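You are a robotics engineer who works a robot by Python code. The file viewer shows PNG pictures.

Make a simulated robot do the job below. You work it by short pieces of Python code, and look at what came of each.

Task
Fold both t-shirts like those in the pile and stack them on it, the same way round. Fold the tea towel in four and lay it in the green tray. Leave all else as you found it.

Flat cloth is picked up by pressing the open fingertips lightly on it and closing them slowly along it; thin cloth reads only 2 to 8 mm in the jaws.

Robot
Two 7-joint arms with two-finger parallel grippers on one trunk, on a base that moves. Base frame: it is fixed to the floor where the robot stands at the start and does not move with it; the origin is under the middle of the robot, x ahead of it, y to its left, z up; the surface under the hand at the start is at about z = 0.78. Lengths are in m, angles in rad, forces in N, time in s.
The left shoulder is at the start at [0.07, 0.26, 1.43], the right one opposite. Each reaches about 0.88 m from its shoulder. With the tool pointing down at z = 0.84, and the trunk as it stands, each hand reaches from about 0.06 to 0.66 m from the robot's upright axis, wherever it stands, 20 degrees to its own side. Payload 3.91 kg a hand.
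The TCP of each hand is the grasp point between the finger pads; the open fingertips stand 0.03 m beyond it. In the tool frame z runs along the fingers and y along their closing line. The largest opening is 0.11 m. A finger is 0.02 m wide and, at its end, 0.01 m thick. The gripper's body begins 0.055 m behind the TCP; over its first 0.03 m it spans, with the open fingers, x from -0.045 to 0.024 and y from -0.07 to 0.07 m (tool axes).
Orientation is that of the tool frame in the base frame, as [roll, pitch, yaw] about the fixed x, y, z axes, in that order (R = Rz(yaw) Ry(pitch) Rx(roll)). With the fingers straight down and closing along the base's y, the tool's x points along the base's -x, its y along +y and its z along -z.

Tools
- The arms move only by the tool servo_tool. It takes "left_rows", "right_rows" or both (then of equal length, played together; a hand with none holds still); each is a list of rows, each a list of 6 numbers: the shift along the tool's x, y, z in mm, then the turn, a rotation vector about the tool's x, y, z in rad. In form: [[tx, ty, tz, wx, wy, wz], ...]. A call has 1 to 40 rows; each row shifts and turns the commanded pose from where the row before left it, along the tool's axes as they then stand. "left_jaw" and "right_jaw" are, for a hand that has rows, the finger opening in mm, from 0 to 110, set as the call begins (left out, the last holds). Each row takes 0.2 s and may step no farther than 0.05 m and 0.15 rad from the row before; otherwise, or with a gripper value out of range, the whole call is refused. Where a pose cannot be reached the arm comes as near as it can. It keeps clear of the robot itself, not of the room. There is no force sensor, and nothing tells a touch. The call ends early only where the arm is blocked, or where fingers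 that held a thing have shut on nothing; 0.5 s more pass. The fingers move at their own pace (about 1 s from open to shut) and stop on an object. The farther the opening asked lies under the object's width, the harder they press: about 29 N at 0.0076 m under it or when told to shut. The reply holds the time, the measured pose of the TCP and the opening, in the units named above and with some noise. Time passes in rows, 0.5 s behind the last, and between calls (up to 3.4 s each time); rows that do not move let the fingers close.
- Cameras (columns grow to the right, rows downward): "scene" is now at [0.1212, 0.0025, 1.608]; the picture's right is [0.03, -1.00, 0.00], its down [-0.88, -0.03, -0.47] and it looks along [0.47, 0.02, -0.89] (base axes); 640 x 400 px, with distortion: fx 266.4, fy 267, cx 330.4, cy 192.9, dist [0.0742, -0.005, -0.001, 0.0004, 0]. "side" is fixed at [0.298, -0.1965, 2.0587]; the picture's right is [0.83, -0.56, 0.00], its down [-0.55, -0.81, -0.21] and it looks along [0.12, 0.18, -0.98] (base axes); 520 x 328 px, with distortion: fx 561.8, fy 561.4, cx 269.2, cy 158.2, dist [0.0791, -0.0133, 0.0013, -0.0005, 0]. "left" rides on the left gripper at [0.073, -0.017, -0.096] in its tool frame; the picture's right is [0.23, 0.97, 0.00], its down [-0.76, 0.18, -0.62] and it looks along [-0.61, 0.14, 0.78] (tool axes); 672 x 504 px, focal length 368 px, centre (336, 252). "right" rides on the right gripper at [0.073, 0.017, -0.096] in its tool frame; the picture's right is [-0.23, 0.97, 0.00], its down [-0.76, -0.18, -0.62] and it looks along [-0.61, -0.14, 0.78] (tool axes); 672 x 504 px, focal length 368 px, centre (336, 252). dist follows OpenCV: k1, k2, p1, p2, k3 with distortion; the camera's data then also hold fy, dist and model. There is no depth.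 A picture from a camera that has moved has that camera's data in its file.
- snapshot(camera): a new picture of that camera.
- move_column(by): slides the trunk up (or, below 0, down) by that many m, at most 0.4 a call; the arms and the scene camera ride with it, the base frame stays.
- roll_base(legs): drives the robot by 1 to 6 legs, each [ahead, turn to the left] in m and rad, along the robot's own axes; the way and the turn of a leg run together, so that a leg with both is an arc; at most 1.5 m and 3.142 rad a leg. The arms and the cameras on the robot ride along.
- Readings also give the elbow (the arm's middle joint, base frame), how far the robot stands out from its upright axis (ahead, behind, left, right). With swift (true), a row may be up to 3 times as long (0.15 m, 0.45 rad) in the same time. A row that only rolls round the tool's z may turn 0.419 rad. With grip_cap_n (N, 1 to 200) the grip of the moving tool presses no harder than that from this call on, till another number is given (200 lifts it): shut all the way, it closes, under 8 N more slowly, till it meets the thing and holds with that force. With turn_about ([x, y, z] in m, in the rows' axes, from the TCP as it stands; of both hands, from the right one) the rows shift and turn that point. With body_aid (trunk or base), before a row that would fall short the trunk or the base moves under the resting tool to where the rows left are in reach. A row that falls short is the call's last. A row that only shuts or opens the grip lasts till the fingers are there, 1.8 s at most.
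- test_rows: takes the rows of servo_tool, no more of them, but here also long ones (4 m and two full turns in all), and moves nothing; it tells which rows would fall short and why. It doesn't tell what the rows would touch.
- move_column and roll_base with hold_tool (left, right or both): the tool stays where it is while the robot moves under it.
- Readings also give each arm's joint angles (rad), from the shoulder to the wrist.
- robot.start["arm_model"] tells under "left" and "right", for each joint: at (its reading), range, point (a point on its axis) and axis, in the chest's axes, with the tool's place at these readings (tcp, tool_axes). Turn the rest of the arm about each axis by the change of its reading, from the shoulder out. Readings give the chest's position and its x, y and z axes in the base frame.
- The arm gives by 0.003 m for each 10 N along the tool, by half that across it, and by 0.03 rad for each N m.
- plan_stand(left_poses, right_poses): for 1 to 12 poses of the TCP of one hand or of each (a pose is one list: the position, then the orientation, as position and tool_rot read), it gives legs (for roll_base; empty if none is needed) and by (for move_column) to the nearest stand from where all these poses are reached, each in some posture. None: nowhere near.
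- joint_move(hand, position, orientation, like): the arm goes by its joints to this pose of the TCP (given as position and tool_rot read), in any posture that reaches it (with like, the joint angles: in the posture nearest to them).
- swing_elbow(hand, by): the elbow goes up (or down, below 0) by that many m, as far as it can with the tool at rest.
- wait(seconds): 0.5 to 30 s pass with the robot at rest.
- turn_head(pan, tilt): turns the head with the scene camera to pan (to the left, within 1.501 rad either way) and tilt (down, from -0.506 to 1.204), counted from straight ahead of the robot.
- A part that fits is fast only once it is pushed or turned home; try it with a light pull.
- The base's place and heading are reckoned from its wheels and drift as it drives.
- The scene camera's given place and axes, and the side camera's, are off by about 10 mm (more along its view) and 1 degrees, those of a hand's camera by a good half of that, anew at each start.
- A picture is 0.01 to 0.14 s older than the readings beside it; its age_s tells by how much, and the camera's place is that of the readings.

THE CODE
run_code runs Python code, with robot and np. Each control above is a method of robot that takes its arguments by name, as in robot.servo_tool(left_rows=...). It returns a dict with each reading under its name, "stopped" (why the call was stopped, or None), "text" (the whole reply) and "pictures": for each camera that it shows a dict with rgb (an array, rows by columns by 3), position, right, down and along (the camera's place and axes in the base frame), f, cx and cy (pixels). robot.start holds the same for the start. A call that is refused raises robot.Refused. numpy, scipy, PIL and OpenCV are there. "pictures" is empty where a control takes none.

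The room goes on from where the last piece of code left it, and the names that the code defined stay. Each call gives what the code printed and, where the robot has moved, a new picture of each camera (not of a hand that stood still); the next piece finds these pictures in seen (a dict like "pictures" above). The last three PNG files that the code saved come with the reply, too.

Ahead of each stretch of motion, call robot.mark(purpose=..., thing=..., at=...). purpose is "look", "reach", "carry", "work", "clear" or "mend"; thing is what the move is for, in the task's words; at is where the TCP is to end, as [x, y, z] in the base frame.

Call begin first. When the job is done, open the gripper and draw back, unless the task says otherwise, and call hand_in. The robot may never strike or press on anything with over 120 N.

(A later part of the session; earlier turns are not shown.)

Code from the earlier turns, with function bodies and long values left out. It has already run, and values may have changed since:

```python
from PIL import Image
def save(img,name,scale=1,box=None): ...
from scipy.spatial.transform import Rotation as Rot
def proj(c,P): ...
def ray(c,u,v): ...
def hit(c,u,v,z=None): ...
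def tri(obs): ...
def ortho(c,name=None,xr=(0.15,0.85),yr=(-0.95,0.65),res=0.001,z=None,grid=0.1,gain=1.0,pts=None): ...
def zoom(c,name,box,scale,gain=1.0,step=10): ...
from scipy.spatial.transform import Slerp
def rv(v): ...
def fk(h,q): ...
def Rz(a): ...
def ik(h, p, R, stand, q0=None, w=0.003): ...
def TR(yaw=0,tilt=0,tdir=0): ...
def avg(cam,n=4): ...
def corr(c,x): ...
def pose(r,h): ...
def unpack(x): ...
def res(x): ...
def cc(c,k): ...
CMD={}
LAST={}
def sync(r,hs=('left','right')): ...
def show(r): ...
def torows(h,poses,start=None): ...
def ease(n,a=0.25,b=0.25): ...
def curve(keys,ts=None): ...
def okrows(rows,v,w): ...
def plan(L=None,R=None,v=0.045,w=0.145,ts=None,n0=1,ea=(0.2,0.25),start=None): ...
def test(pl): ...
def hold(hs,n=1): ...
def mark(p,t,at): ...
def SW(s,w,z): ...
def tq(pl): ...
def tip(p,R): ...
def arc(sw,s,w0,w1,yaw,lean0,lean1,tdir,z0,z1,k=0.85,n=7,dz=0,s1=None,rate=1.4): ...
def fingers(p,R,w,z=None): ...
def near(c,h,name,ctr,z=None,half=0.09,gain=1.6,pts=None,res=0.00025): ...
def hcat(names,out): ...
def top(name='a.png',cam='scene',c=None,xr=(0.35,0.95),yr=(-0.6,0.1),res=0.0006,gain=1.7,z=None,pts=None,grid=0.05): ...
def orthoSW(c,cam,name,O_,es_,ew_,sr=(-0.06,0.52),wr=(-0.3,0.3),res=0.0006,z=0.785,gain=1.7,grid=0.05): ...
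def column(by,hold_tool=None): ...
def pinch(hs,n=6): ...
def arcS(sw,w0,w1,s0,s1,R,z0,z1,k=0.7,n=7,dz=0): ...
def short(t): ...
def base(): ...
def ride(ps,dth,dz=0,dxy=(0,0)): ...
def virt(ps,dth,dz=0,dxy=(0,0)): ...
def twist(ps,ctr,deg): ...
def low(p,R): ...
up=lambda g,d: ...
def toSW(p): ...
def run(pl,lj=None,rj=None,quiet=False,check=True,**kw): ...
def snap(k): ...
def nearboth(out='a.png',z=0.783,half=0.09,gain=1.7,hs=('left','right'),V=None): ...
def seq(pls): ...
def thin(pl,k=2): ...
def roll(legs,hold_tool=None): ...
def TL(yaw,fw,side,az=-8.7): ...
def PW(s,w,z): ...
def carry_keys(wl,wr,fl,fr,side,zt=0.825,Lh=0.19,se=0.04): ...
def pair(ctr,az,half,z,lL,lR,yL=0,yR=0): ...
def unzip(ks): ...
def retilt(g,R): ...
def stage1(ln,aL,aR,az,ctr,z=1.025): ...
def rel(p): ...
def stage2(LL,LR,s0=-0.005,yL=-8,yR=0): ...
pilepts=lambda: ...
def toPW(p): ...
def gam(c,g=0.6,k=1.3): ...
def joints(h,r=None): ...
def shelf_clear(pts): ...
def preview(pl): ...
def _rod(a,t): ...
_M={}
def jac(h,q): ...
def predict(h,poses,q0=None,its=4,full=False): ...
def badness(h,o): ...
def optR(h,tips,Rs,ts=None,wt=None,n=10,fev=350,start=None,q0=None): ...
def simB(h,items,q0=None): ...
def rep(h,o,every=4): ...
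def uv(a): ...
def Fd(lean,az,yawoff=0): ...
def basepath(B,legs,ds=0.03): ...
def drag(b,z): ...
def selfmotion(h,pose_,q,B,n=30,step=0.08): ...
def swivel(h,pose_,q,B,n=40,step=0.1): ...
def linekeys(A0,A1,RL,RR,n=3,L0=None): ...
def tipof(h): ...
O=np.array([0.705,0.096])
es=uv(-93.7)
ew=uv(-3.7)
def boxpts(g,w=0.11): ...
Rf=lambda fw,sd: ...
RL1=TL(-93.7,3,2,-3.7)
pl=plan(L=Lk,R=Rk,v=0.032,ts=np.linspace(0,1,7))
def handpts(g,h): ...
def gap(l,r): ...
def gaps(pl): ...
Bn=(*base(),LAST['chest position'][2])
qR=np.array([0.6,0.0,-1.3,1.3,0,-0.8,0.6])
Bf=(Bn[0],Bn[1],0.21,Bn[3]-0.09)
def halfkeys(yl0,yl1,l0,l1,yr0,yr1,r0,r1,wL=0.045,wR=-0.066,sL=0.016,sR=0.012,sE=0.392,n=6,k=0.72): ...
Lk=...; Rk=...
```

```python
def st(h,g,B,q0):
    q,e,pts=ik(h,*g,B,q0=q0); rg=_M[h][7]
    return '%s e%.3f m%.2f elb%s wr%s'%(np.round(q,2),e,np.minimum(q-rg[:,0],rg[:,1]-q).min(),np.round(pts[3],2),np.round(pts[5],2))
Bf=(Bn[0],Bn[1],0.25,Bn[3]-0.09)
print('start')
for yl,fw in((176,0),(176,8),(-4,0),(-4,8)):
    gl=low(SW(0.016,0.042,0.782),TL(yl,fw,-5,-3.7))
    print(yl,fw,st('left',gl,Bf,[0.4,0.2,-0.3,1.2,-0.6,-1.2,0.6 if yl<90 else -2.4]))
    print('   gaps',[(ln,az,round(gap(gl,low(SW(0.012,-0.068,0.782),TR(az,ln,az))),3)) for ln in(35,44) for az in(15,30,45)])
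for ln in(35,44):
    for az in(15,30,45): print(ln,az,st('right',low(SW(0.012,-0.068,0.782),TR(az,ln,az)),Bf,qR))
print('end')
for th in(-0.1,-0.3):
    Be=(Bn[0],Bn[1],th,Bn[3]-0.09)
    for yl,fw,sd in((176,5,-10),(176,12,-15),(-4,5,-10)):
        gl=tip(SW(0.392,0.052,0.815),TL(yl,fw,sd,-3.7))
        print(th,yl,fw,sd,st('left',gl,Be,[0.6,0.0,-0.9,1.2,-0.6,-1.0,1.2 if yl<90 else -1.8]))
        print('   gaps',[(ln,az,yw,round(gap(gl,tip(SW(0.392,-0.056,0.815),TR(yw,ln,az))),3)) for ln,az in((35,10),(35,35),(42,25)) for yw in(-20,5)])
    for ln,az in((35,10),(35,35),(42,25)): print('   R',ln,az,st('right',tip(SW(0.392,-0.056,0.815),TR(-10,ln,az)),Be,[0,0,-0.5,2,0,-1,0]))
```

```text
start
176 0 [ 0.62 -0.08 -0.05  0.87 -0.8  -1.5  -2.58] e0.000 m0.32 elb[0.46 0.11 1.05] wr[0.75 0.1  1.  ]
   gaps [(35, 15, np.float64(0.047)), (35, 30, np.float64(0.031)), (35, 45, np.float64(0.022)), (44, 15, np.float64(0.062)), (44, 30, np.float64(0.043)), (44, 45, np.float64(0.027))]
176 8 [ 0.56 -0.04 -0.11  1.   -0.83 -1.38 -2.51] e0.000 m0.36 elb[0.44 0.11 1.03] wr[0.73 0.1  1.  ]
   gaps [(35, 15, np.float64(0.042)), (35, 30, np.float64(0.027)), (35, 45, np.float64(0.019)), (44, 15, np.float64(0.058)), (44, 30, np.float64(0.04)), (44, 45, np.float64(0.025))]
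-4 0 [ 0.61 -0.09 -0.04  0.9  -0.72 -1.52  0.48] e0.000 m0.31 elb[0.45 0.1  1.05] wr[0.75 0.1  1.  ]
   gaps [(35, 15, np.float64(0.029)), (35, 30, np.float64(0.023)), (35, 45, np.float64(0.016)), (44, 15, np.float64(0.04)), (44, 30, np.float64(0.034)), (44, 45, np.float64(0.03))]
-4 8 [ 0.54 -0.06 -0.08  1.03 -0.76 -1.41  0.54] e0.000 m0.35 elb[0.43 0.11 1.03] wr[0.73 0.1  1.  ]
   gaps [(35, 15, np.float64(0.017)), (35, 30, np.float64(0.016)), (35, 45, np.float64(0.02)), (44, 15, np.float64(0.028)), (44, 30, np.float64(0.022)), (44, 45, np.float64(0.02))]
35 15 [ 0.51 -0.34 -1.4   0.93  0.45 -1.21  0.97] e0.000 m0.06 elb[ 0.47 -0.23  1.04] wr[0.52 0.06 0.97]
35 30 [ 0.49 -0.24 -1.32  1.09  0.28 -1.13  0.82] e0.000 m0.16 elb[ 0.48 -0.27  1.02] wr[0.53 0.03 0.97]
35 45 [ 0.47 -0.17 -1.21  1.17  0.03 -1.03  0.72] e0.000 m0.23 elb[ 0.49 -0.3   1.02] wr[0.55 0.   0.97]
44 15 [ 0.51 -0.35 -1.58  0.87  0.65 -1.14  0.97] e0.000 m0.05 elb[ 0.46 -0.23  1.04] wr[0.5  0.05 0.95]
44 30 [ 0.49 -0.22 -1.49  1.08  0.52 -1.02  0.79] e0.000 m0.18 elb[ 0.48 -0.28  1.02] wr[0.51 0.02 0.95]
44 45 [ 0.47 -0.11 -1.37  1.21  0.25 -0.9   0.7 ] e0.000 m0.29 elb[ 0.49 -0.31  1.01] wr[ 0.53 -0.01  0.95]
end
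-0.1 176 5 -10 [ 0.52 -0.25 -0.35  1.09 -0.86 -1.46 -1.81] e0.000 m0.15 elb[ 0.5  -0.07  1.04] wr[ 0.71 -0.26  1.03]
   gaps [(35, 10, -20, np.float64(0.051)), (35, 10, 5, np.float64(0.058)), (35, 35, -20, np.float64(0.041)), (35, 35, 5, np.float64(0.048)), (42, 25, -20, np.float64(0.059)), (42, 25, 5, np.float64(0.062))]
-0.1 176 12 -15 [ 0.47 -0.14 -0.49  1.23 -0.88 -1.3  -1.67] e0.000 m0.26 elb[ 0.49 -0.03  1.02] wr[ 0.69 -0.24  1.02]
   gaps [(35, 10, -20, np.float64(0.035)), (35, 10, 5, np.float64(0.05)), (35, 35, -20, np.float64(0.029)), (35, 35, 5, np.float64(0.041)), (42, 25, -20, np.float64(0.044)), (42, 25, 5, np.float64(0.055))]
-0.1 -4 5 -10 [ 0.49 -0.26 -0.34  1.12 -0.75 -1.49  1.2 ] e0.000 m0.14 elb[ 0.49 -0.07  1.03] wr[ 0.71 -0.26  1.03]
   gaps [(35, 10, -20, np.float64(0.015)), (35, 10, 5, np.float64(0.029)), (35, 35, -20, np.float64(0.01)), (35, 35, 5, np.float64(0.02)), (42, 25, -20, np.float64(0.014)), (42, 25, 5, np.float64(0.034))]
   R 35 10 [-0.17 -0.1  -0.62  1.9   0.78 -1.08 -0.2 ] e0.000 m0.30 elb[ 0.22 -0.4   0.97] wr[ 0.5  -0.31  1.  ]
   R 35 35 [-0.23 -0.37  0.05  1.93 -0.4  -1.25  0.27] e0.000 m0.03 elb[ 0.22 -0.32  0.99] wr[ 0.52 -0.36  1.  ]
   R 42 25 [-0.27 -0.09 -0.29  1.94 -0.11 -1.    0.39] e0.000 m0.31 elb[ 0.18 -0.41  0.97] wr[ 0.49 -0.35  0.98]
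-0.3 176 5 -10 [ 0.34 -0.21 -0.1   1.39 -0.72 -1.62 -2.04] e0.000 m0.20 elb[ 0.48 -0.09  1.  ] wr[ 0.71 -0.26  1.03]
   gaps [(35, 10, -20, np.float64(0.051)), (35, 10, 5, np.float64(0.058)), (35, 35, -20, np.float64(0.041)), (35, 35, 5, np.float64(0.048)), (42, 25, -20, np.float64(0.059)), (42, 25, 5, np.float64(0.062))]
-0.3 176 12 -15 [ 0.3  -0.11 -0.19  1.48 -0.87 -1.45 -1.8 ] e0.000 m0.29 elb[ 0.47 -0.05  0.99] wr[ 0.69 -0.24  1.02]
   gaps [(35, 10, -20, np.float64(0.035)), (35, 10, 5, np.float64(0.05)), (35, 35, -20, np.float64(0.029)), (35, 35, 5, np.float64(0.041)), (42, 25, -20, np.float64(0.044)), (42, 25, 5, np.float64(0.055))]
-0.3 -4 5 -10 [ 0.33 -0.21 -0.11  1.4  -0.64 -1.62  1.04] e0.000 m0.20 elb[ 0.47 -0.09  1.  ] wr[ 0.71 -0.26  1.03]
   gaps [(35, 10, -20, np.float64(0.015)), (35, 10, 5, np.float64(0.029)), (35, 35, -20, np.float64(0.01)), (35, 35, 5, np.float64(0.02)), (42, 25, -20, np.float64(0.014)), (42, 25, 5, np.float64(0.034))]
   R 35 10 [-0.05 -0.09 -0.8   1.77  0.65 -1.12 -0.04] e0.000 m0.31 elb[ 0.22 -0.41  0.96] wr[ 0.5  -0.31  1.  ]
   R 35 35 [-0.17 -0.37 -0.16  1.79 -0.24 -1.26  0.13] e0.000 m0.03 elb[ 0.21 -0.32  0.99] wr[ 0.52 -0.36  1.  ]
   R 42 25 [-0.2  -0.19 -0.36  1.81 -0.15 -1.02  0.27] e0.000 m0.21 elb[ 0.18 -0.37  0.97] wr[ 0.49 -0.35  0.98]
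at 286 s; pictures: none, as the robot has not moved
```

```python
def foldkeys(RLs,RRs,wL=0.042,wR=-0.068,sL=0.016,sR=0.012,sE=0.392,n=6,k=0.70):
    Lk=[];Rk=[]; tt=np.linspace(0,1,len(RLs))
    gl=Slerp(tt,Rot.from_matrix(np.array(RLs))); gr=Slerp(tt,Rot.from_matrix(np.array(RRs)))
    for th in np.linspace(0,np.pi,n+1):
        f=th/np.pi; u=(1-np.cos(th))/2
        z=0.785+0.03*f+k*0.19*np.sin(th)
        Lk.append(tip(SW(sL+(sE-sL)*u,wL+0.010*u,z),gl(f).as_matrix())); Rk.append(tip(SW(sR+(sE-sR)*u,wR+0.012*u,z),gr(f).as_matrix()))
    return Lk,Rk
RLs=[TL(176,8,-5,-3.7),TL(176,28,-8,-3.7),TL(176,14,-16,-3.7)]; RRs=[TR(36,44,36),TR(15,56,28),TR(0,42,25)]
Lk,Rk=foldkeys(RLs,RRs); print([round(float(gap(x,y)),3) for x,y in zip(Lk,Rk)])
for th,dzc in((0.009,-0.15),(0.12,-0.13),(0.2,-0.13)):
    Bf=(Bn[0],Bn[1],th,Bn[3]+dzc); print(th,dzc)
    for h,K,q0 in(('left',Lk,[0.5,0,-0.1,1.1,-0.8,-1.3,-2.4]),('right',Rk,qR)):
        q,e,pts=ik(h,*K[0],Bf,q0=q0)
        rep(h,simB(h,[(p,Bf) for p in curve(K)(np.linspace(0,1,19))],q),6)
```

```text
[0.031, 0.034, 0.038, 0.036, 0.044, 0.051, 0.055]
0.009 -0.15
   l 0 [ 0.38 -0.18  0.5   1.57 -0.82 -1.83 -2.85] elb [0.44 0.02 0.94] wr [0.72 0.1  1.  ] clr [0.25 0.24 0.1 ] e 0.0
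   l 6 [ 0.32 -0.36  0.25  2.01 -0.55 -1.95 -2.92] elb [ 0.42 -0.05  0.95] wr [0.66 0.01 1.11] clr [0.14 0.28 0.11] e 0.0
   l 12 [ 0.31 -0.35 -0.22  1.87 -0.65 -1.86 -2.33] elb [ 0.42 -0.06  0.95] wr [ 0.65 -0.14  1.12] clr [0.13 0.28 0.11] e 0.0
   l 18 [ 0.4  -0.32 -0.42  1.35 -0.58 -1.5  -2.1 ] elb [ 0.44 -0.06  0.96] wr [ 0.68 -0.24  1.02] clr [0.23 0.28 0.12] e 0.0
   r 0 [ 0.5  -0.31 -1.5   1.17  0.28 -1.04  0.71] elb [ 0.45 -0.3   0.97] wr [ 0.51 -0.    0.94] clr [0.25 0.36 0.1 ] e 0.0
   r 6 [ 0.88 -0.1  -1.9   1.81  0.85 -1.48  0.86] elb [ 0.56 -0.38  1.03] wr [ 0.48 -0.1   1.05] clr [0.19 0.46 0.16] e 0.0
   r 12 [ 1.46  0.01 -2.53  2.27  0.67 -1.58  1.96] elb [ 0.65 -0.43  1.21] wr [ 0.47 -0.26  1.06] clr [0.03 0.61 0.22] e 0.0
   r 18 [ 1.21  0.41 -2.53  2.17  0.72 -1.26  1.82] elb [ 0.61 -0.58  1.13] wr [ 0.49 -0.35  0.98] clr [0.11 0.71 0.14] e 0.0
0.12 -0.13
   l 0 [ 0.43 -0.14  0.31  1.36 -0.95 -1.71 -2.63] elb [0.44 0.06 0.97] wr [0.72 0.1  1.  ] clr [0.25 0.22 0.13] e 0.0
   l 6 [ 0.32 -0.34  0.11  1.86 -0.6  -1.86 -2.82] elb [ 0.4  -0.03  0.97] wr [0.66 0.01 1.11] clr [0.14 0.27 0.13] e 0.0
   l 12 [ 0.34 -0.32 -0.37  1.73 -0.6  -1.75 -2.3 ] elb [ 0.41 -0.04  0.97] wr [ 0.65 -0.14  1.12] clr [0.13 0.27 0.13] e 0.0
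   l 18 [ 0.46 -0.37 -0.56  1.17 -0.49 -1.38 -2.15] elb [ 0.44 -0.05  1.  ] wr [ 0.68 -0.24  1.02] clr [0.23 0.27 0.16] e 0.0
   r 0 [ 0.5  -0.23 -1.49  1.2   0.36 -1.04  0.73] elb [ 0.47 -0.3   0.98] wr [ 0.51 -0.    0.94] clr [0.22 0.36 0.1 ] e 0.0
   r 6 [ 0.98 -0.08 -2.1   1.82  1.11 -1.53  0.91] elb [ 0.6  -0.35  1.08] wr [ 0.48 -0.1   1.05] clr [0.14 0.46 0.16] e 0.0
   r 12 [ 1.42  0.12 -2.47  2.3   0.24 -1.64  2.34] elb [ 0.68 -0.42  1.22] wr [ 0.47 -0.26  1.06] clr [0.02 0.61 0.22] e 0.0
   r 18 [ 1.34  0.28 -2.49  2.22 -0.29 -1.43  2.95] elb [ 0.67 -0.48  1.19] wr [ 0.49 -0.32  1.  ] clr [0.04 0.68 0.17] e 0.039
0.2 -0.13
   l 0 [ 0.49 -0.13  0.18  1.25 -0.97 -1.65 -2.55] elb [0.43 0.08 0.98] wr [0.72 0.1  1.  ] clr [0.25 0.22 0.14] e 0.0
   l 6 [ 0.34 -0.34  0.01  1.78 -0.56 -1.82 -2.8 ] elb [ 0.4  -0.02  0.97] wr [0.66 0.01 1.11] clr [0.14 0.27 0.13] e 0.0
   l 12 [ 0.37 -0.34 -0.47  1.66 -0.53 -1.71 -2.34] elb [ 0.41 -0.03  0.98] wr [ 0.65 -0.14  1.12] clr [0.13 0.27 0.14] e 0.0
   l 18 [ 0.67 -0.36 -0.78  0.95 -0.88 -1.14 -1.62] elb [ 0.48 -0.03  1.04] wr [ 0.68 -0.24  1.02] clr [0.22 0.27 0.19] e 0.0
   r 0 [ 0.51 -0.17 -1.49  1.27  0.41 -1.09  0.74] elb [ 0.49 -0.3   0.98] wr [ 0.51 -0.    0.94] clr [0.21 0.36 0.09] e 0.0
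   r 6 [ 1.11 -0.09 -2.27  1.87  1.2  -1.63  1.06] elb [ 0.64 -0.31  1.12] wr [ 0.48 -0.1   1.05] clr [0.1  0.46 0.17] e 0.0
   r 12 [ 1.44  0.13 -2.53  2.34  0.21 -1.71  2.47] elb [ 0.7  -0.39  1.22] wr [ 0.47 -0.26  1.06] clr [0.01 0.61 0.22] e 0.0
   r 18 [ 1.33  0.34 -2.53  2.24 -0.06 -1.46  2.78] elb [ 0.69 -0.47  1.19] wr [ 0.5  -0.31  1.  ] clr [0.04 0.67 0.17] e 0.05
at 286 s; pictures: none, as the robot has not moved
```

```python
TH=0.30; DZ=-0.08
RLs=[TL(176,6,-8,-3.7),TL(176,26,-12,-3.7),TL(176,14,-14,-3.7)]; RRs=[TR(42,44,42),TR(22,50,42),TR(0,42,27)]
def foldparts(RLs,RRs,TH,dTH,fa=0.375,**kw):
    Lk,Rk=foldkeys(RLs,RRs,n=24,**kw); ia=int(round(fa*24)); c=np.r_[Bn[:2],0]
    A=[Lk[ia],Rk[ia]]; ctr=(A[0][0]+A[1][0])/2
    first=[[],[]]
    for i in range(ia+1):
        cc_=(Lk[i][0]+Rk[i][0])/2; t_=twist([Lk[i],Rk[i]],cc_,-np.degrees(dTH)/2*(i/ia)**2)
        first[0].append(t_[0]); first[1].append(t_[1])
    rod=lambda g,d:(c+Rz(d)@(g[0]-c),Rz(d)@g[1])
    Aend=[rod(first[0][-1],dTH),rod(first[1][-1],dTH)]
    sA=toSW((Aend[0][0]+Aend[1][0])/2+0.03*Aend[0][1][:,2])[0]
    ib=[i for i in range(25) if toSW(Lk[i][0]+0.03*Lk[i][1][:,2])[0]>sA+0.06][0]
    second=[[Aend[0]]+Lk[ib::2][:-1]+[Lk[-1]],[Aend[1]]+Rk[ib::2][:-1]+[Rk[-1]]]
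    return first,second,rod
first,second,rod=foldparts(RLs,RRs,TH,-0.30,wL=0.046)
for nm,P_ in(('first',first),('second',second)):
    print(nm,[round(float(gap(x,y)),3) for x,y in zip(*P_)])
    print('  L',[np.round(np.r_[toSW(g[0]+0.03*g[1][:,2]),(g[0]+0.03*g[1][:,2])[2]],3).tolist() for g in P_[0][::3]+P_[0][-1:]]); print('  R',[np.round(toSW(g[0]+0.03*g[1][:,2]),3).tolist() for g in P_[1][::3]+P_[1][-1:]])
B1=(Bn[0],Bn[1],Bn[2]+TH,Bn[3]+DZ); B2=(Bn[0],Bn[1],Bn[2],Bn[3]+DZ)
for i,(h,q0) in enumerate((('left',[0.5,0,-0.1,1.1,-0.8,-1.3,-2.4]),('right',qR))):
    q,e,pts=ik(h,*first[i][0],B1,q0=q0)
    rep(h,simB(h,[(p,B1) for p in first[i]]+[(p,B2) for p in curve(second[i])(np.linspace(0,1,10))],q),3)
```

```text
first [0.029, 0.028, 0.028, 0.028, 0.028, 0.029, 0.03, 0.031, 0.032, 0.033]
  L [[0.016, 0.046, 0.785], [0.029, 0.046, 0.84], [0.067, 0.047, 0.887], [0.122, 0.048, 0.919], [0.122, 0.048, 0.919]]
  R [[0.012, -0.068], [0.027, -0.068], [0.071, -0.067], [0.136, -0.065], [0.136, -0.065]]
second [0.033, 0.046, 0.051, 0.057]
  L [[0.285, 0.083, 0.919], [0.392, 0.056, 0.815], [0.392, 0.056, 0.815]]
  R [[0.266, -0.028], [0.392, -0.056], [0.392, -0.056]]
   l 0 [ 0.64 -0.07 -0.15  0.83 -0.82 -1.31 -2.54] elb [0.44 0.12 1.06] wr [0.73 0.11 1.  ] clr [0.22 0.21 0.17] e 0.0
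   l 3 [ 0.55 -0.15  0.04  1.12 -1.02 -1.5  -2.43] elb [0.43 0.09 1.05] wr [0.71 0.1  1.05] clr [0.2  0.21 0.2 ] e 0.0
   l 6 [ 0.48 -0.28  0.11  1.35 -1.09 -1.63 -2.35] elb [0.41 0.04 1.04] wr [0.69 0.06 1.09] clr [0.16 0.25 0.2 ] e 0.0
   l 9 [ 0.41 -0.31 -0.07  1.52 -1.02 -1.63 -2.17] elb [0.4  0.02 1.03] wr [0.66 0.   1.12] clr [0.13 0.28 0.19] e 0.0
   l 12 [ 0.38 -0.28 -0.24  1.52 -0.94 -1.59 -2.02] elb [ 0.44 -0.04  1.02] wr [ 0.68 -0.17  1.11] clr [0.14 0.28 0.18] e 0.002
   l 15 [ 0.43 -0.22 -0.49  1.41 -0.78 -1.46 -1.85] elb [ 0.45 -0.03  1.03] wr [ 0.67 -0.22  1.09] clr [0.17 0.28 0.19] e 0.0
   l 18 [ 0.5  -0.21 -0.63  1.18 -0.67 -1.29 -1.84] elb [ 0.47 -0.03  1.04] wr [ 0.68 -0.24  1.04] clr [0.2  0.28 0.2 ] e 0.0
   l 19 [ 0.51 -0.21 -0.66  1.1  -0.63 -1.22 -1.85] elb [ 0.48 -0.03  1.04] wr [ 0.69 -0.24  1.02] clr [0.19 0.28 0.19] e 0.0
   r 0 [ 0.45 -0.07 -1.4   1.23  0.37 -0.92  0.71] elb [ 0.5  -0.31  1.01] wr [ 0.52 -0.01  0.94] clr [0.17 0.37 0.1 ] e 0.0
   r 3 [ 0.46  0.01 -1.4   1.48  0.44 -1.06  0.69] elb [ 0.51 -0.34  1.01] wr [ 0.52 -0.03  0.99] clr [0.17 0.39 0.14] e 0.001
   r 6 [ 0.45  0.15 -1.38  1.76  0.49 -1.16  0.67] elb [ 0.53 -0.39  1.01] wr [ 0.52 -0.09  1.04] clr [0.16 0.45 0.17] e 0.001
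   r 9 [ 0.36  0.33 -1.24  2.03  0.31 -1.17  0.73] elb [ 0.52 -0.47  1.01] wr [ 0.53 -0.16  1.06] clr [0.17 0.52 0.17] e 0.0
   r 12 [ 0.29  0.43 -1.21  2.12  0.3  -1.17  0.79] elb [ 0.4  -0.58  1.01] wr [ 0.5  -0.3   1.06] clr [0.22 0.65 0.17] e 0.001
   r 15 [ 0.22  0.56 -1.14  2.14  0.15 -1.09  1.01] elb [ 0.37 -0.63  1.02] wr [ 0.49 -0.34  1.04] clr [0.24 0.7  0.18] e 0.001
   r 18 [ 0.16  0.58 -1.13  2.03  0.23 -0.99  1.03] elb [ 0.35 -0.63  1.02] wr [ 0.49 -0.36  1.  ] clr [0.27 0.72 0.15] e 0.001
   r 19 [ 0.14  0.56 -1.13  1.97  0.26 -0.96  1.03] elb [ 0.34 -0.63  1.02] wr [ 0.49 -0.36  0.98] clr [0.27 0.72 0.14] e 0.002
at 286 s; pictures: none, as the robot has not moved
```

```python
hovL=tip(SW(0.016,0.046,0.835),RLs[0]); hovR=tip(SW(0.012,-0.068,0.785)-0.055*RRs[0][:,2],RRs[0])
preL=up(hovL,-DZ); preR=virt([hovR],TH,DZ)[0]
Lk=[tip(SW(0.018,-0.034,0.799),RL1),tip(SW(0.018,-0.002,0.803),RL1),tip(SW(0.017,0.02,0.85),TL(-120,5,-2,-3.7)),preL]
Rk=[tip(SW(0.304,0.047,0.812),TL(86.3,5,4,-3.7)),tip(SW(0.302,0.060,0.822),TL(86.3,6,5,-3.7)),tip(SW(0.28,0.03,0.87),TR(68,20,30)),preR]
pl=plan(L=Lk,R=Rk,v=0.045,ts=[0,0.14,0.3,0.53,1],n0=14); print(len(pl['left']),gaps(pl)); preview(pl)
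mark('reach','teal t-shirt',hovL[0]); run(pl,lj=34,rj=38,grip_cap_n=200)
orthoSW(avg('scene',4),'scene','a.png',O,es,ew,gain=2.8,res=0.0005,sr=(-0.08,0.5),wr=(-0.2,0.2))
```

```text
22 [0.198 0.198 0.198 0.198 0.197 0.194 0.192 0.195 0.188 0.181 0.174 0.165 0.154 0.143 0.131 0.12  0.109 0.101 0.095 0.091 0.089 0.088]
  left q [ 0.54 -0.18  0.78  1.31 -1.43 -1.89 -2.44] elbow [0.49 0.02 1.12] clear shelf/rack/table [0.123 0.202 0.183] q6 min -1.89
  right q [ 0.22 -0.1  -1.2   1.46  0.67 -0.96  0.14] elbow [ 0.38 -0.39  1.07] clear shelf/rack/table [0.169 0.491 0.193] q6 min -1.34
t 291.4 stopped None base [0.2093, -0.194, 0.009] chest z 1.4284
  left [0.7471 0.0809 0.9446] w 0.0338 err [ 0.1 -0.5  0.1] [-0.002  0.002 -0.001] elbow [0.482, 0.019, 1.112] q [ 0.51 -0.18  0.74  1.34 -1.33 -1.87 -2.52]
  right [ 0.647  -0.0748  0.9263] w 0.0376 err [-0.2  0.4  0.2] [-0.005  0.002 -0.   ] elbow [0.379, -0.388, 1.067] q [ 0.23 -0.1  -1.21  1.46  0.68 -0.98  0.14]
at 291 s; pictures: scene, right, left, side, a.png
```

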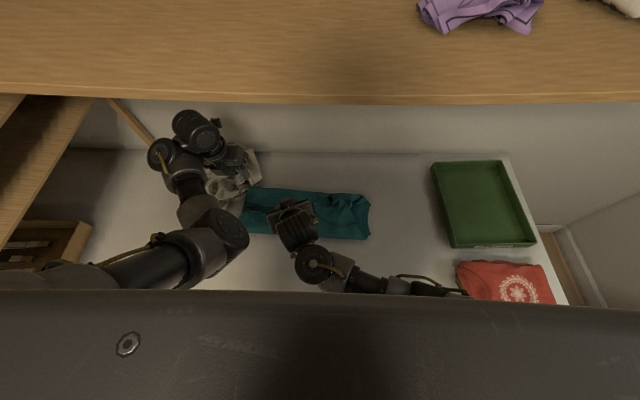

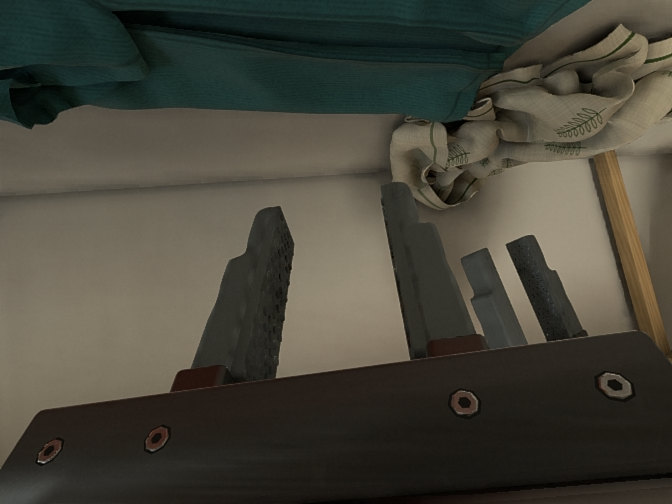

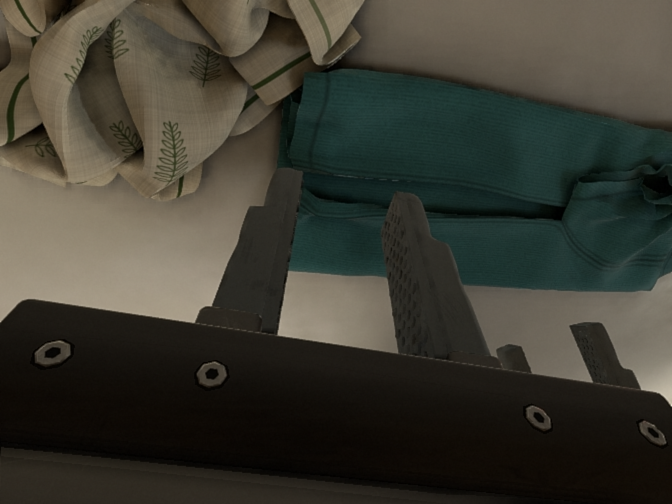

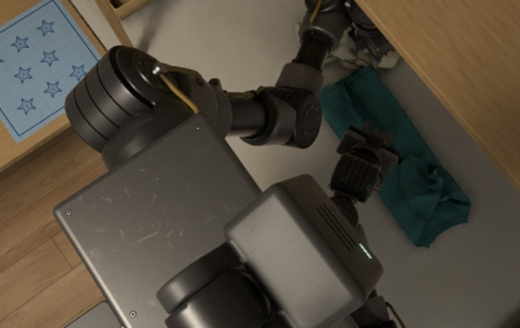

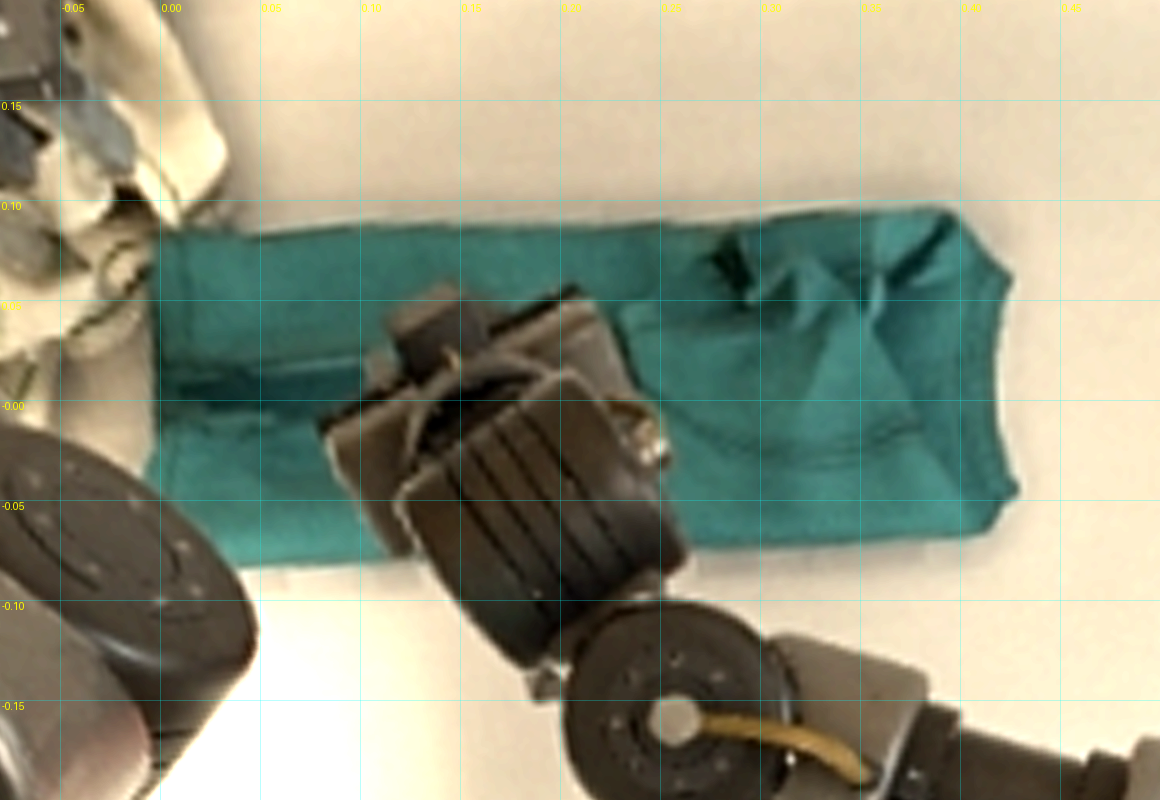

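```python
def armgap(pl_,pr_):
    def P(pts): return np.array([pts[a_]*(1-t)+pts[b_]*t for a_,b_ in((2,3),(3,4),(4,5),(5,6)) for t in np.linspace(0,1,6)])
    return round(float(np.min(np.linalg.norm(P(pl_)[:,None]-P(pr_)[None],axis=2))),3)
Bn=(*base(),LAST['chest position'][2]); bp=basepath(Bn,[(0,TH)]); B1=bp[-1][:3]+(Bn[3]+DZ,)
itL=[(CMD['left'],b) for b in bp]+[(hovL,B1)]+[(p,B1) for p in first[0]]+[(p,B2) for p in curve(second[0])(np.linspace(0,1,10))]
itR=[(ride([CMD['right']],b[2]-Bn[2])[0],b) for b in bp]+[(hovR,B1)]+[(p,B1) for p in first[1]]+[(p,B2) for p in curve(second[1])(np.linspace(0,1,10))]
oL,oR=simB('left',itL),simB('right',itR); rep('left',oL,3); rep('right',oR,3)
print([armgap(x[1],y[1]) for x,y in zip(oL,oR)])
```

```text
l 0 [ 0.53 -0.15  0.49  1.21 -1.3  -1.76 -2.39] elb [0.47 0.06 1.12] wr [0.73 0.11 1.13] clr [0.12 0.2  0.26] e 0.0
   l 3 [ 0.65 -0.12  0.02  0.95 -1.08 -1.51 -2.37] elb [0.45 0.11 1.07] wr [0.73 0.11 1.05] clr [0.2 0.2 0.2] e 0.0
   l 6 [ 0.61 -0.09 -0.07  0.99 -1.05 -1.39 -2.34] elb [0.44 0.12 1.06] wr [0.72 0.11 1.04] clr [0.21 0.2  0.19] e 0.0
   l 9 [ 0.54 -0.22  0.1   1.23 -1.24 -1.58 -2.22] elb [0.43 0.07 1.05] wr [0.69 0.08 1.08] clr [0.17 0.22 0.21] e 0.0
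   l 12 [ 0.46 -0.32  0.06  1.43 -1.24 -1.65 -2.1 ] elb [0.41 0.02 1.04] wr [0.67 0.03 1.11] clr [0.14 0.27 0.2 ] e 0.0
   l 15 [ 0.42 -0.31 -0.12  1.49 -1.16 -1.62 -1.95] elb [ 0.45 -0.05  1.03] wr [ 0.69 -0.16  1.12] clr [0.14 0.28 0.19] e 0.002
   l 18 [ 0.43 -0.22 -0.42  1.44 -0.97 -1.5  -1.74] elb [ 0.46 -0.03  1.03] wr [ 0.67 -0.2   1.1 ] clr [0.16 0.28 0.19] e 0.0
   l 21 [ 0.51 -0.2  -0.62  1.24 -0.8  -1.32 -1.7 ] elb [ 0.48 -0.02  1.04] wr [ 0.68 -0.24  1.06] clr [0.19 0.28 0.2 ] e 0.0
   l 23 [ 0.55 -0.2  -0.7   1.08 -0.71 -1.18 -1.74] elb [ 0.49 -0.02  1.05] wr [ 0.69 -0.24  1.02] clr [0.19 0.28 0.19] e 0.0
   r 0 [ 0.23 -0.09 -1.2   1.47  0.66 -0.97  0.15] elb [ 0.4  -0.37  1.07] wr [ 0.52 -0.1   1.06] clr [0.21 0.46 0.21] e 0.0
   r 3 [ 0.23 -0.09 -1.2   1.47  0.66 -0.97  0.15] elb [ 0.43 -0.33  0.99] wr [ 0.49 -0.04  0.98] clr [0.19 0.4  0.13] e 0.001
   r 6 [ 0.25 -0.13 -1.1   1.38  0.53 -0.91  0.24] elb [ 0.43 -0.31  0.99] wr [ 0.52 -0.02  0.98] clr [0.19 0.38 0.13] e 0.002
   r 9 [ 0.22 -0.03 -1.1   1.66  0.6  -1.04  0.19] elb [ 0.43 -0.35  0.98] wr [ 0.52 -0.07  1.02] clr [0.19 0.43 0.14] e 0.001
   r 12 [ 0.14  0.11 -0.99  1.95  0.48 -1.13  0.23] elb [ 0.42 -0.41  0.98] wr [ 0.53 -0.14  1.06] clr [0.2  0.5  0.14] e 0.0
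   r 15 [ 0.03  0.19 -0.84  2.08  0.24 -1.15  0.37] elb [ 0.32 -0.5   0.97] wr [ 0.51 -0.28  1.06] clr [0.21 0.64 0.13] e 0.0
   r 18 [-0.07  0.29 -0.69  2.15 -0.04 -1.11  0.67] elb [ 0.28 -0.54  0.98] wr [ 0.49 -0.33  1.05] clr [0.23 0.69 0.14] e 0.0
   r 21 [-0.13  0.35 -0.63  2.08 -0.06 -1.01  0.75] elb [ 0.26 -0.56  0.99] wr [ 0.49 -0.36  1.01] clr [0.27 0.72 0.15] e 0.0
   r 23 [-0.15  0.32 -0.63  1.97  0.04 -0.94  0.71] elb [ 0.25 -0.55  0.98] wr [ 0.49 -0.36  0.98] clr [0.28 0.72 0.13] e 0.0
[0.175, 0.18, 0.179, 0.179, 0.188, 0.18, 0.173, 0.165, 0.159, 0.154, 0.152, 0.156, 0.166, 0.182, 0.182, 0.185, 0.184, 0.185, 0.185, 0.187, 0.19, 0.191, 0.193, 0.195]
at 291 s; pictures: none, as the robot has not moved
```

```python
mark('reach','teal t-shirt',hovR[0])
roll([(0,TH)],hold_tool='left'); column(DZ); sync(LAST)
nearboth('b.png',gain=2.8,half=0.07,z=0.787)
top('a.png','side',avg('side',4),xr=(0.5,0.9),yr=(-0.38,0.22),gain=2.8,res=0.0005)
```

```text
t 295.9 stopped None base [0.2079, -0.1941, 0.32] chest z 1.4284
  left [0.7433 0.0867 0.944 ] w 0.0338 err [0. 0. 0.] [0. 0. 0.] elbow [0.446, 0.111, 1.147] q [ 0.65 -0.12  0.02  0.95 -1.09 -1.51 -2.38]
  right [0.5891 0.0526 0.9263] w 0.0376 err [0. 0. 0.] [0. 0. 0.] elbow [0.454, -0.333, 1.071] q [ 0.3  -0.06 -1.3   1.47  0.64 -1.02  0.28]
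t 297.5 stopped None base [0.2079, -0.1941, 0.32] chest z 1.3484
  left [0.7432 0.0867 0.8647] w 0.0338 err [-0.1  0.   0.7] [-0.    -0.002  0.   ] elbow [0.446, 0.11, 1.067] q [ 0.65 -0.12  0.02  0.95 -1.09 -1.51 -2.38]
  right [0.5892 0.0526 0.8466] w 0.0376 err [0.1 0.  0.3] [0. 0. 0.] elbow [0.454, -0.333, 0.992] q [ 0.3  -0.06 -1.3   1.46  0.64 -1.02  0.28]
at 297 s; pictures: scene, right, left, side, b.png, a.png
```

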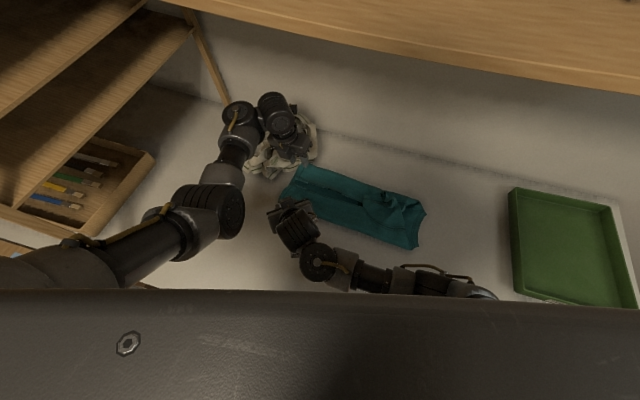

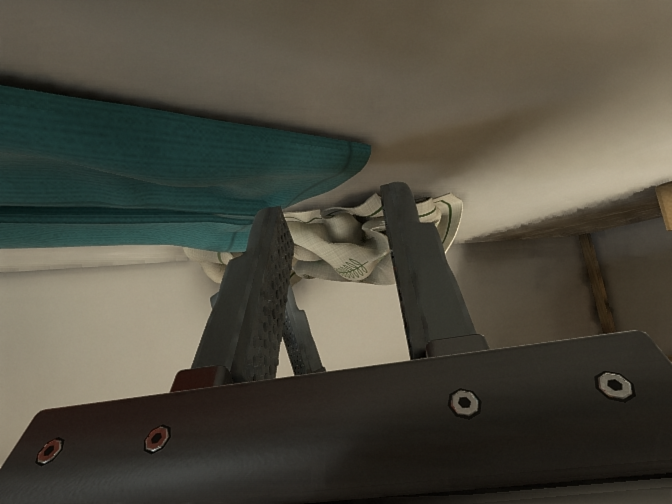

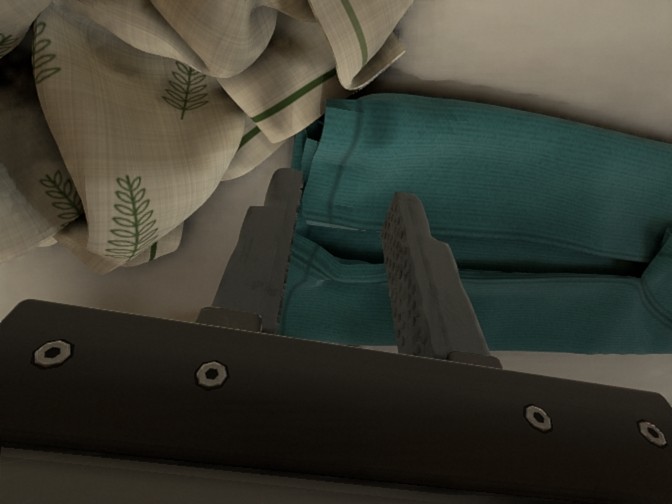

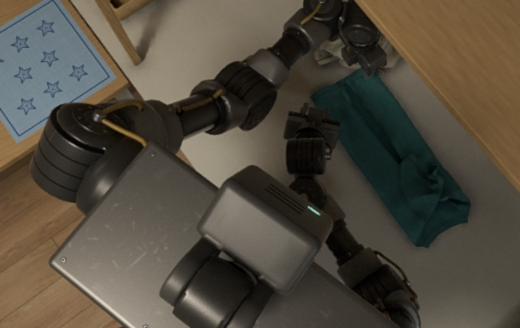

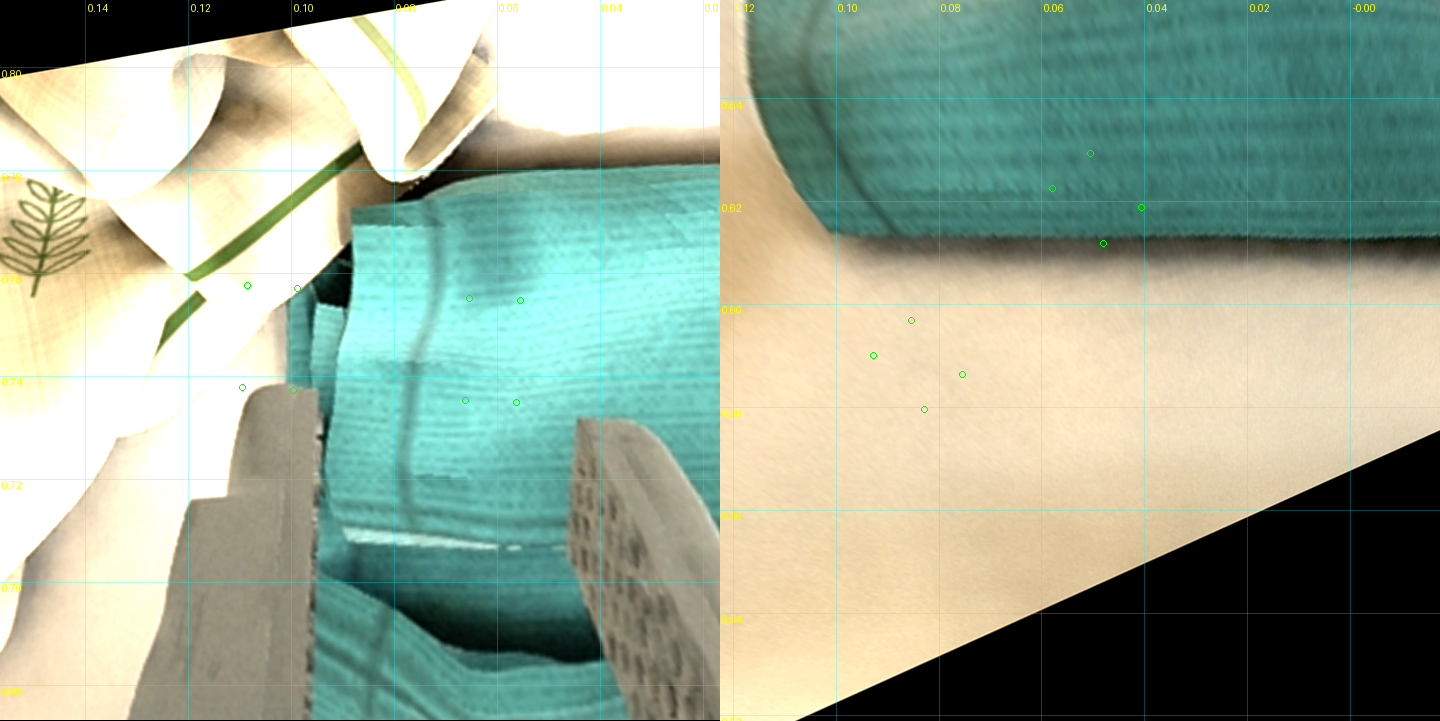

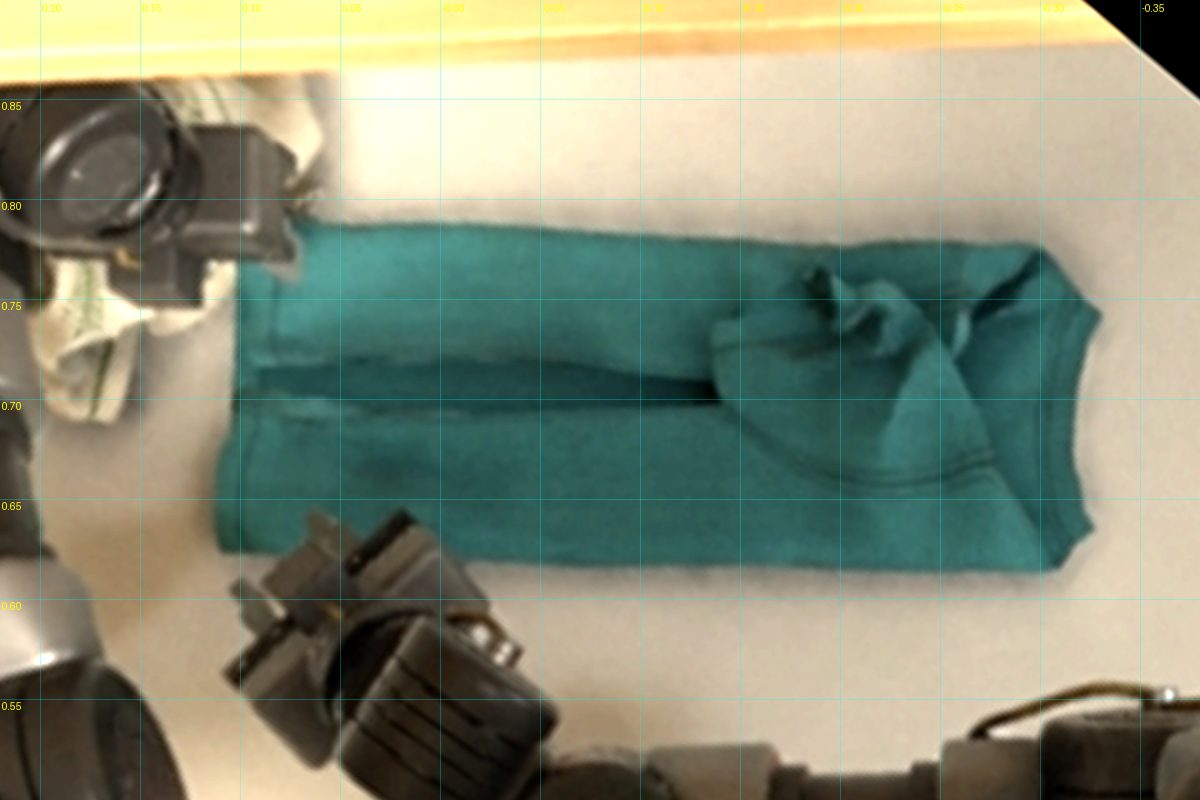

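```python
Bn=(*base(),LAST['chest position'][2])
RLs=[TL(176,2,-8,-3.7),TL(176,22,-14,-3.7),TL(176,10,-14,-3.7)]; RRs=[TR(36,45,36),TR(18,52,38),TR(0,43,26)]
gL=tip([0.736,0.083,0.7838],RLs[0]); gR=low([0.6315,0.094,0.7805],RRs[0])
print(gap(gL,gR),toSW(gL[0]+0.03*gL[1][:,2]),toSW(gR[0]+0.03*gR[1][:,2]), handpts(gR,'right')[-8:,2].min())
pl=plan(L=[up(gL,0.022),gL],R=[up(gR,0.022),gR],v=0.025,ts=[0,0.62,1]); print(len(pl['left']),gaps(pl)); preview(pl); print(short(tq(pl)))
sl,wl=toSW(gL[0]+0.03*gL[1][:,2]); sr,wr=toSW(gR[0]+0.03*gR[1][:,2])
first,second,rod=foldparts(RLs,RRs,0.32,-0.32,wL=wl,wR=wr,sL=sl,sR=sr)
for P_ in first:
    for i in range(len(P_)): P_[i]=(P_[i][0]-np.r_[ew,0]*0.018*(i/(len(P_)-1))**2,P_[i][1])
p2=plan(L=first[0][1:],R=first[1][1:],v=0.03,start={'left':gL,'right':gR}); print(gaps(p2)); print(short(tq(seq([pl,p2]))))
```

```text
0.029065284064859215 [0.011  0.0318] [ 0.0022 -0.0678] 0.8101984848098349
4 [0.045 0.028 0.029 0.029]
  left q [ 0.68 -0.07 -0.15  0.74 -0.9  -1.34 -2.49] elbow [0.45 0.13 1.07] clear shelf/rack/table [0.201 0.193 0.167] q6 min -1.5
  right q [ 0.33 -0.21 -1.23  1.11  0.6  -0.84  0.41] elbow [ 0.44 -0.28  1.01] clear shelf/rack/table [0.182 0.353 0.102] q6 min -0.99
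every row is in reach
[0.029 0.029 0.03  0.032 0.034 0.035 0.033 0.032 0.031]
every row is in reach
at 297 s; pictures: scene, side
```

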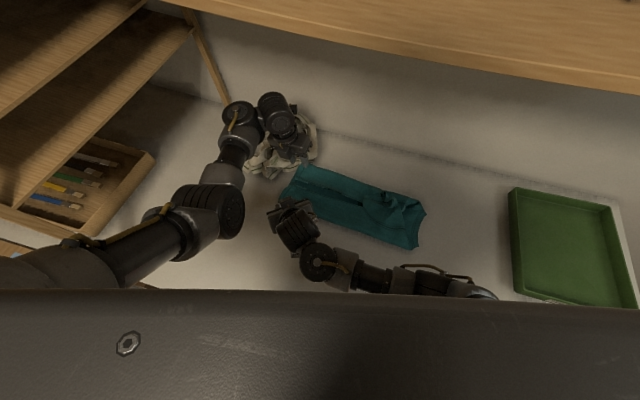

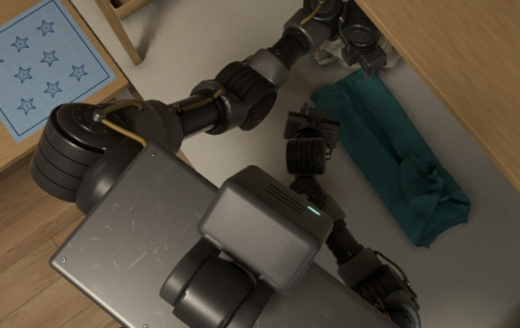

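```python
pl=plan(L=[up(gL,0.022),gL],R=[up(gR,0.022),gR],v=0.025,ts=[0,0.55,1],n0=6)
mark('reach','teal t-shirt',gL[0]); run(pl,lj=40,rj=42)
Image.fromarray(np.hstack([gam(snap('left'),0.7,1.8)['rgb'][40:340,150:550],gam(snap('right'),0.7,1.8)['rgb'][40:340,130:530]])).resize((1600,600),Image.BICUBIC).save('b.png')
```

```text
t 299.6 stopped None base [0.2079, -0.1942, 0.32] chest z 1.3487
  left [0.7354 0.0871 0.8148] w 0.0398 err [ 0.2 -0.1  1.3] [ 0.002 -0.005 -0.001] elbow [0.452, 0.127, 1.075] q [ 0.68 -0.07 -0.15  0.74 -0.9  -1.34 -2.49]
  right [0.6196 0.086  0.8113] w 0.0417 err [-0.5  0.3  2.5] [-0.    -0.007  0.003] elbow [0.494, -0.286, 1.021] q [ 0.47 -0.14 -1.48  1.13  0.5  -0.97  0.76]
at 300 s; pictures: scene, right, left, side, b.png
```

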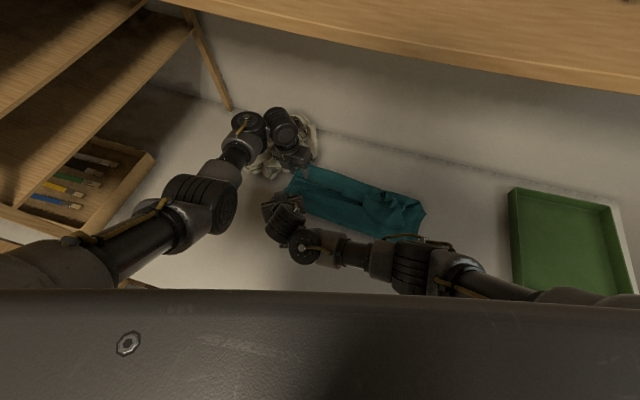

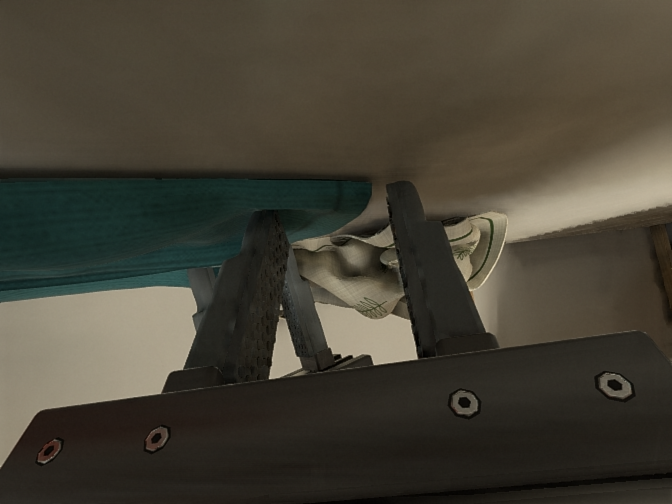

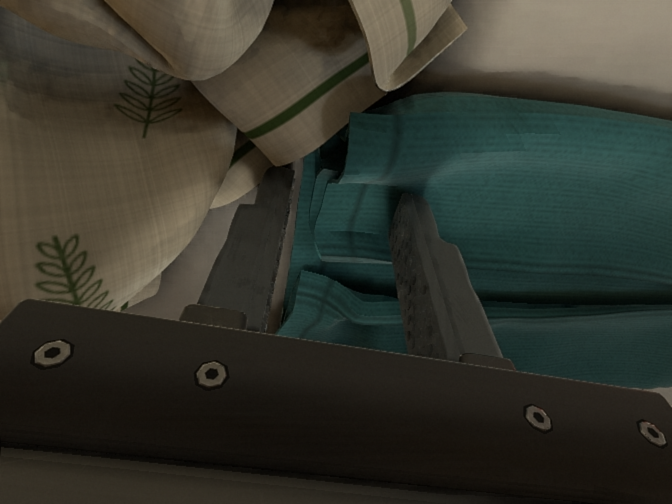

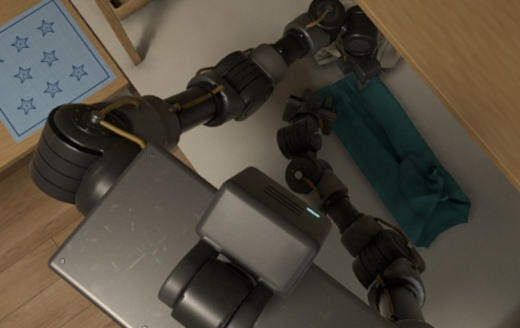

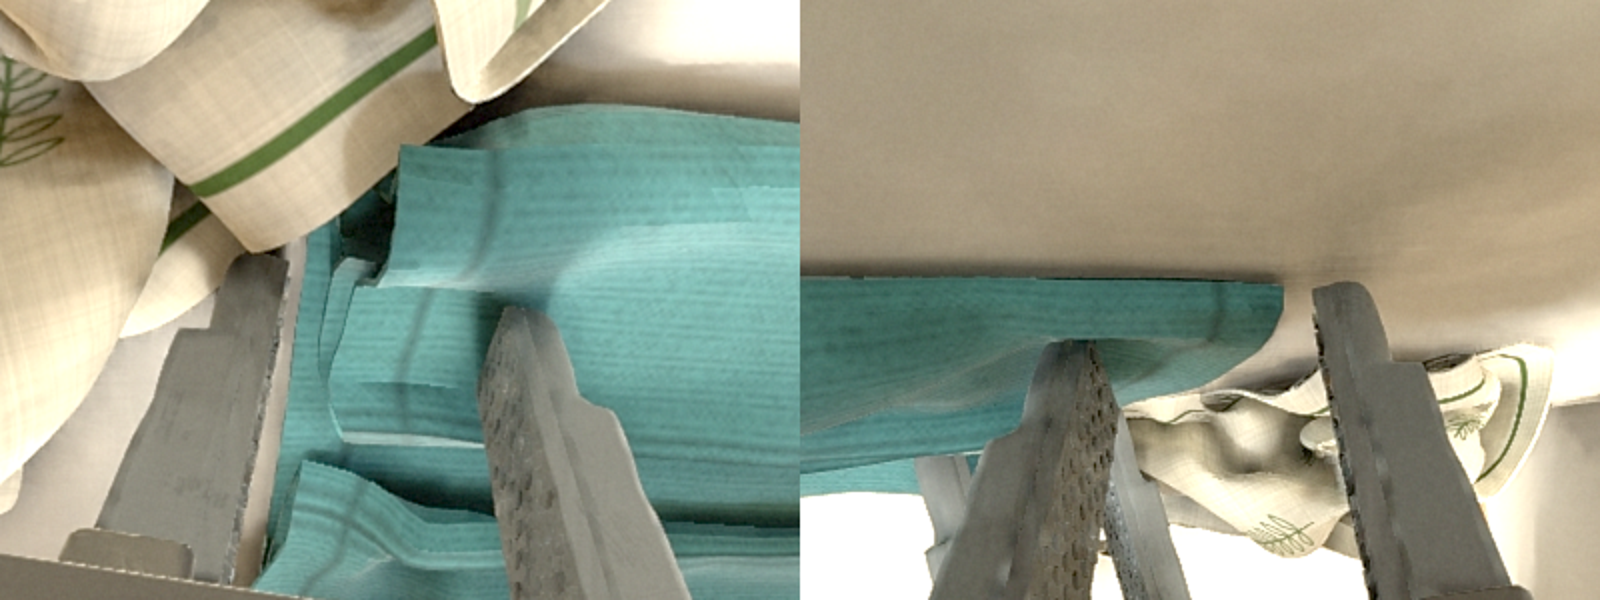

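```python
pl=plan(L=[(gL[0]+[0,-0.005,-0.002],gL[1])],R=[(gR[0]+[0.002,-0.003,0.0005],gR[1])],n0=6)
run(pl,lj=0,rj=0,grip_cap_n=7.5,quiet=True); run(hold(['left','right'],2),lj=0,rj=0,grip_cap_n=25)
pl=plan(L=first[0][2:4],R=first[1][2:4],v=0.025)
mark('work','teal t-shirt',first[0][-1][0]); run(pl)
Image.fromarray(np.hstack([gam(snap('left'),0.7,1.8)['rgb'][0:340,100:600],gam(snap('right'),0.7,1.8)['rgb'][0:340,60:560]])).resize((1600,544),Image.BICUBIC).save('b.png')
```

```text
t 304.7 stopped None base [0.2079, -0.1941, 0.32] chest z 1.3485
  left [0.735  0.0822 0.8132] w 0.0044 err [-0.2 -0.   1.7] [ 0.005 -0.     0.   ] elbow [0.452, 0.124, 1.0751] q [ 0.68 -0.08 -0.16  0.74 -0.89 -1.33 -2.48]
  right [0.6217 0.0837 0.8114] w 0.0031 err [-0.4  1.   2.1] [ 0.009 -0.009  0.003] elbow [0.495, -0.29, 1.019] q [ 0.47 -0.13 -1.47  1.15  0.51 -0.96  0.75]
t 305.8 stopped None base [0.2079, -0.1941, 0.32] chest z 1.3477
  left [0.7305 0.0746 0.8682] w 0.0044 err [ 0.4 -0.2 -0.8] [-0.001  0.006  0.   ] elbow [0.439, 0.0949, 1.059] q [ 0.61 -0.16  0.11  1.02 -1.22 -1.57 -2.29]
  right [0.6179 0.069  0.86  ] w 0.0031 err [ 0.6 -0.4 -0.2] [-0.005  0.     0.001] elbow [0.515, -0.314, 1.018] q [ 0.5  -0.05 -1.5   1.4   0.61 -1.1   0.72]
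at 306 s; pictures: scene, right, left, side, b.png
```

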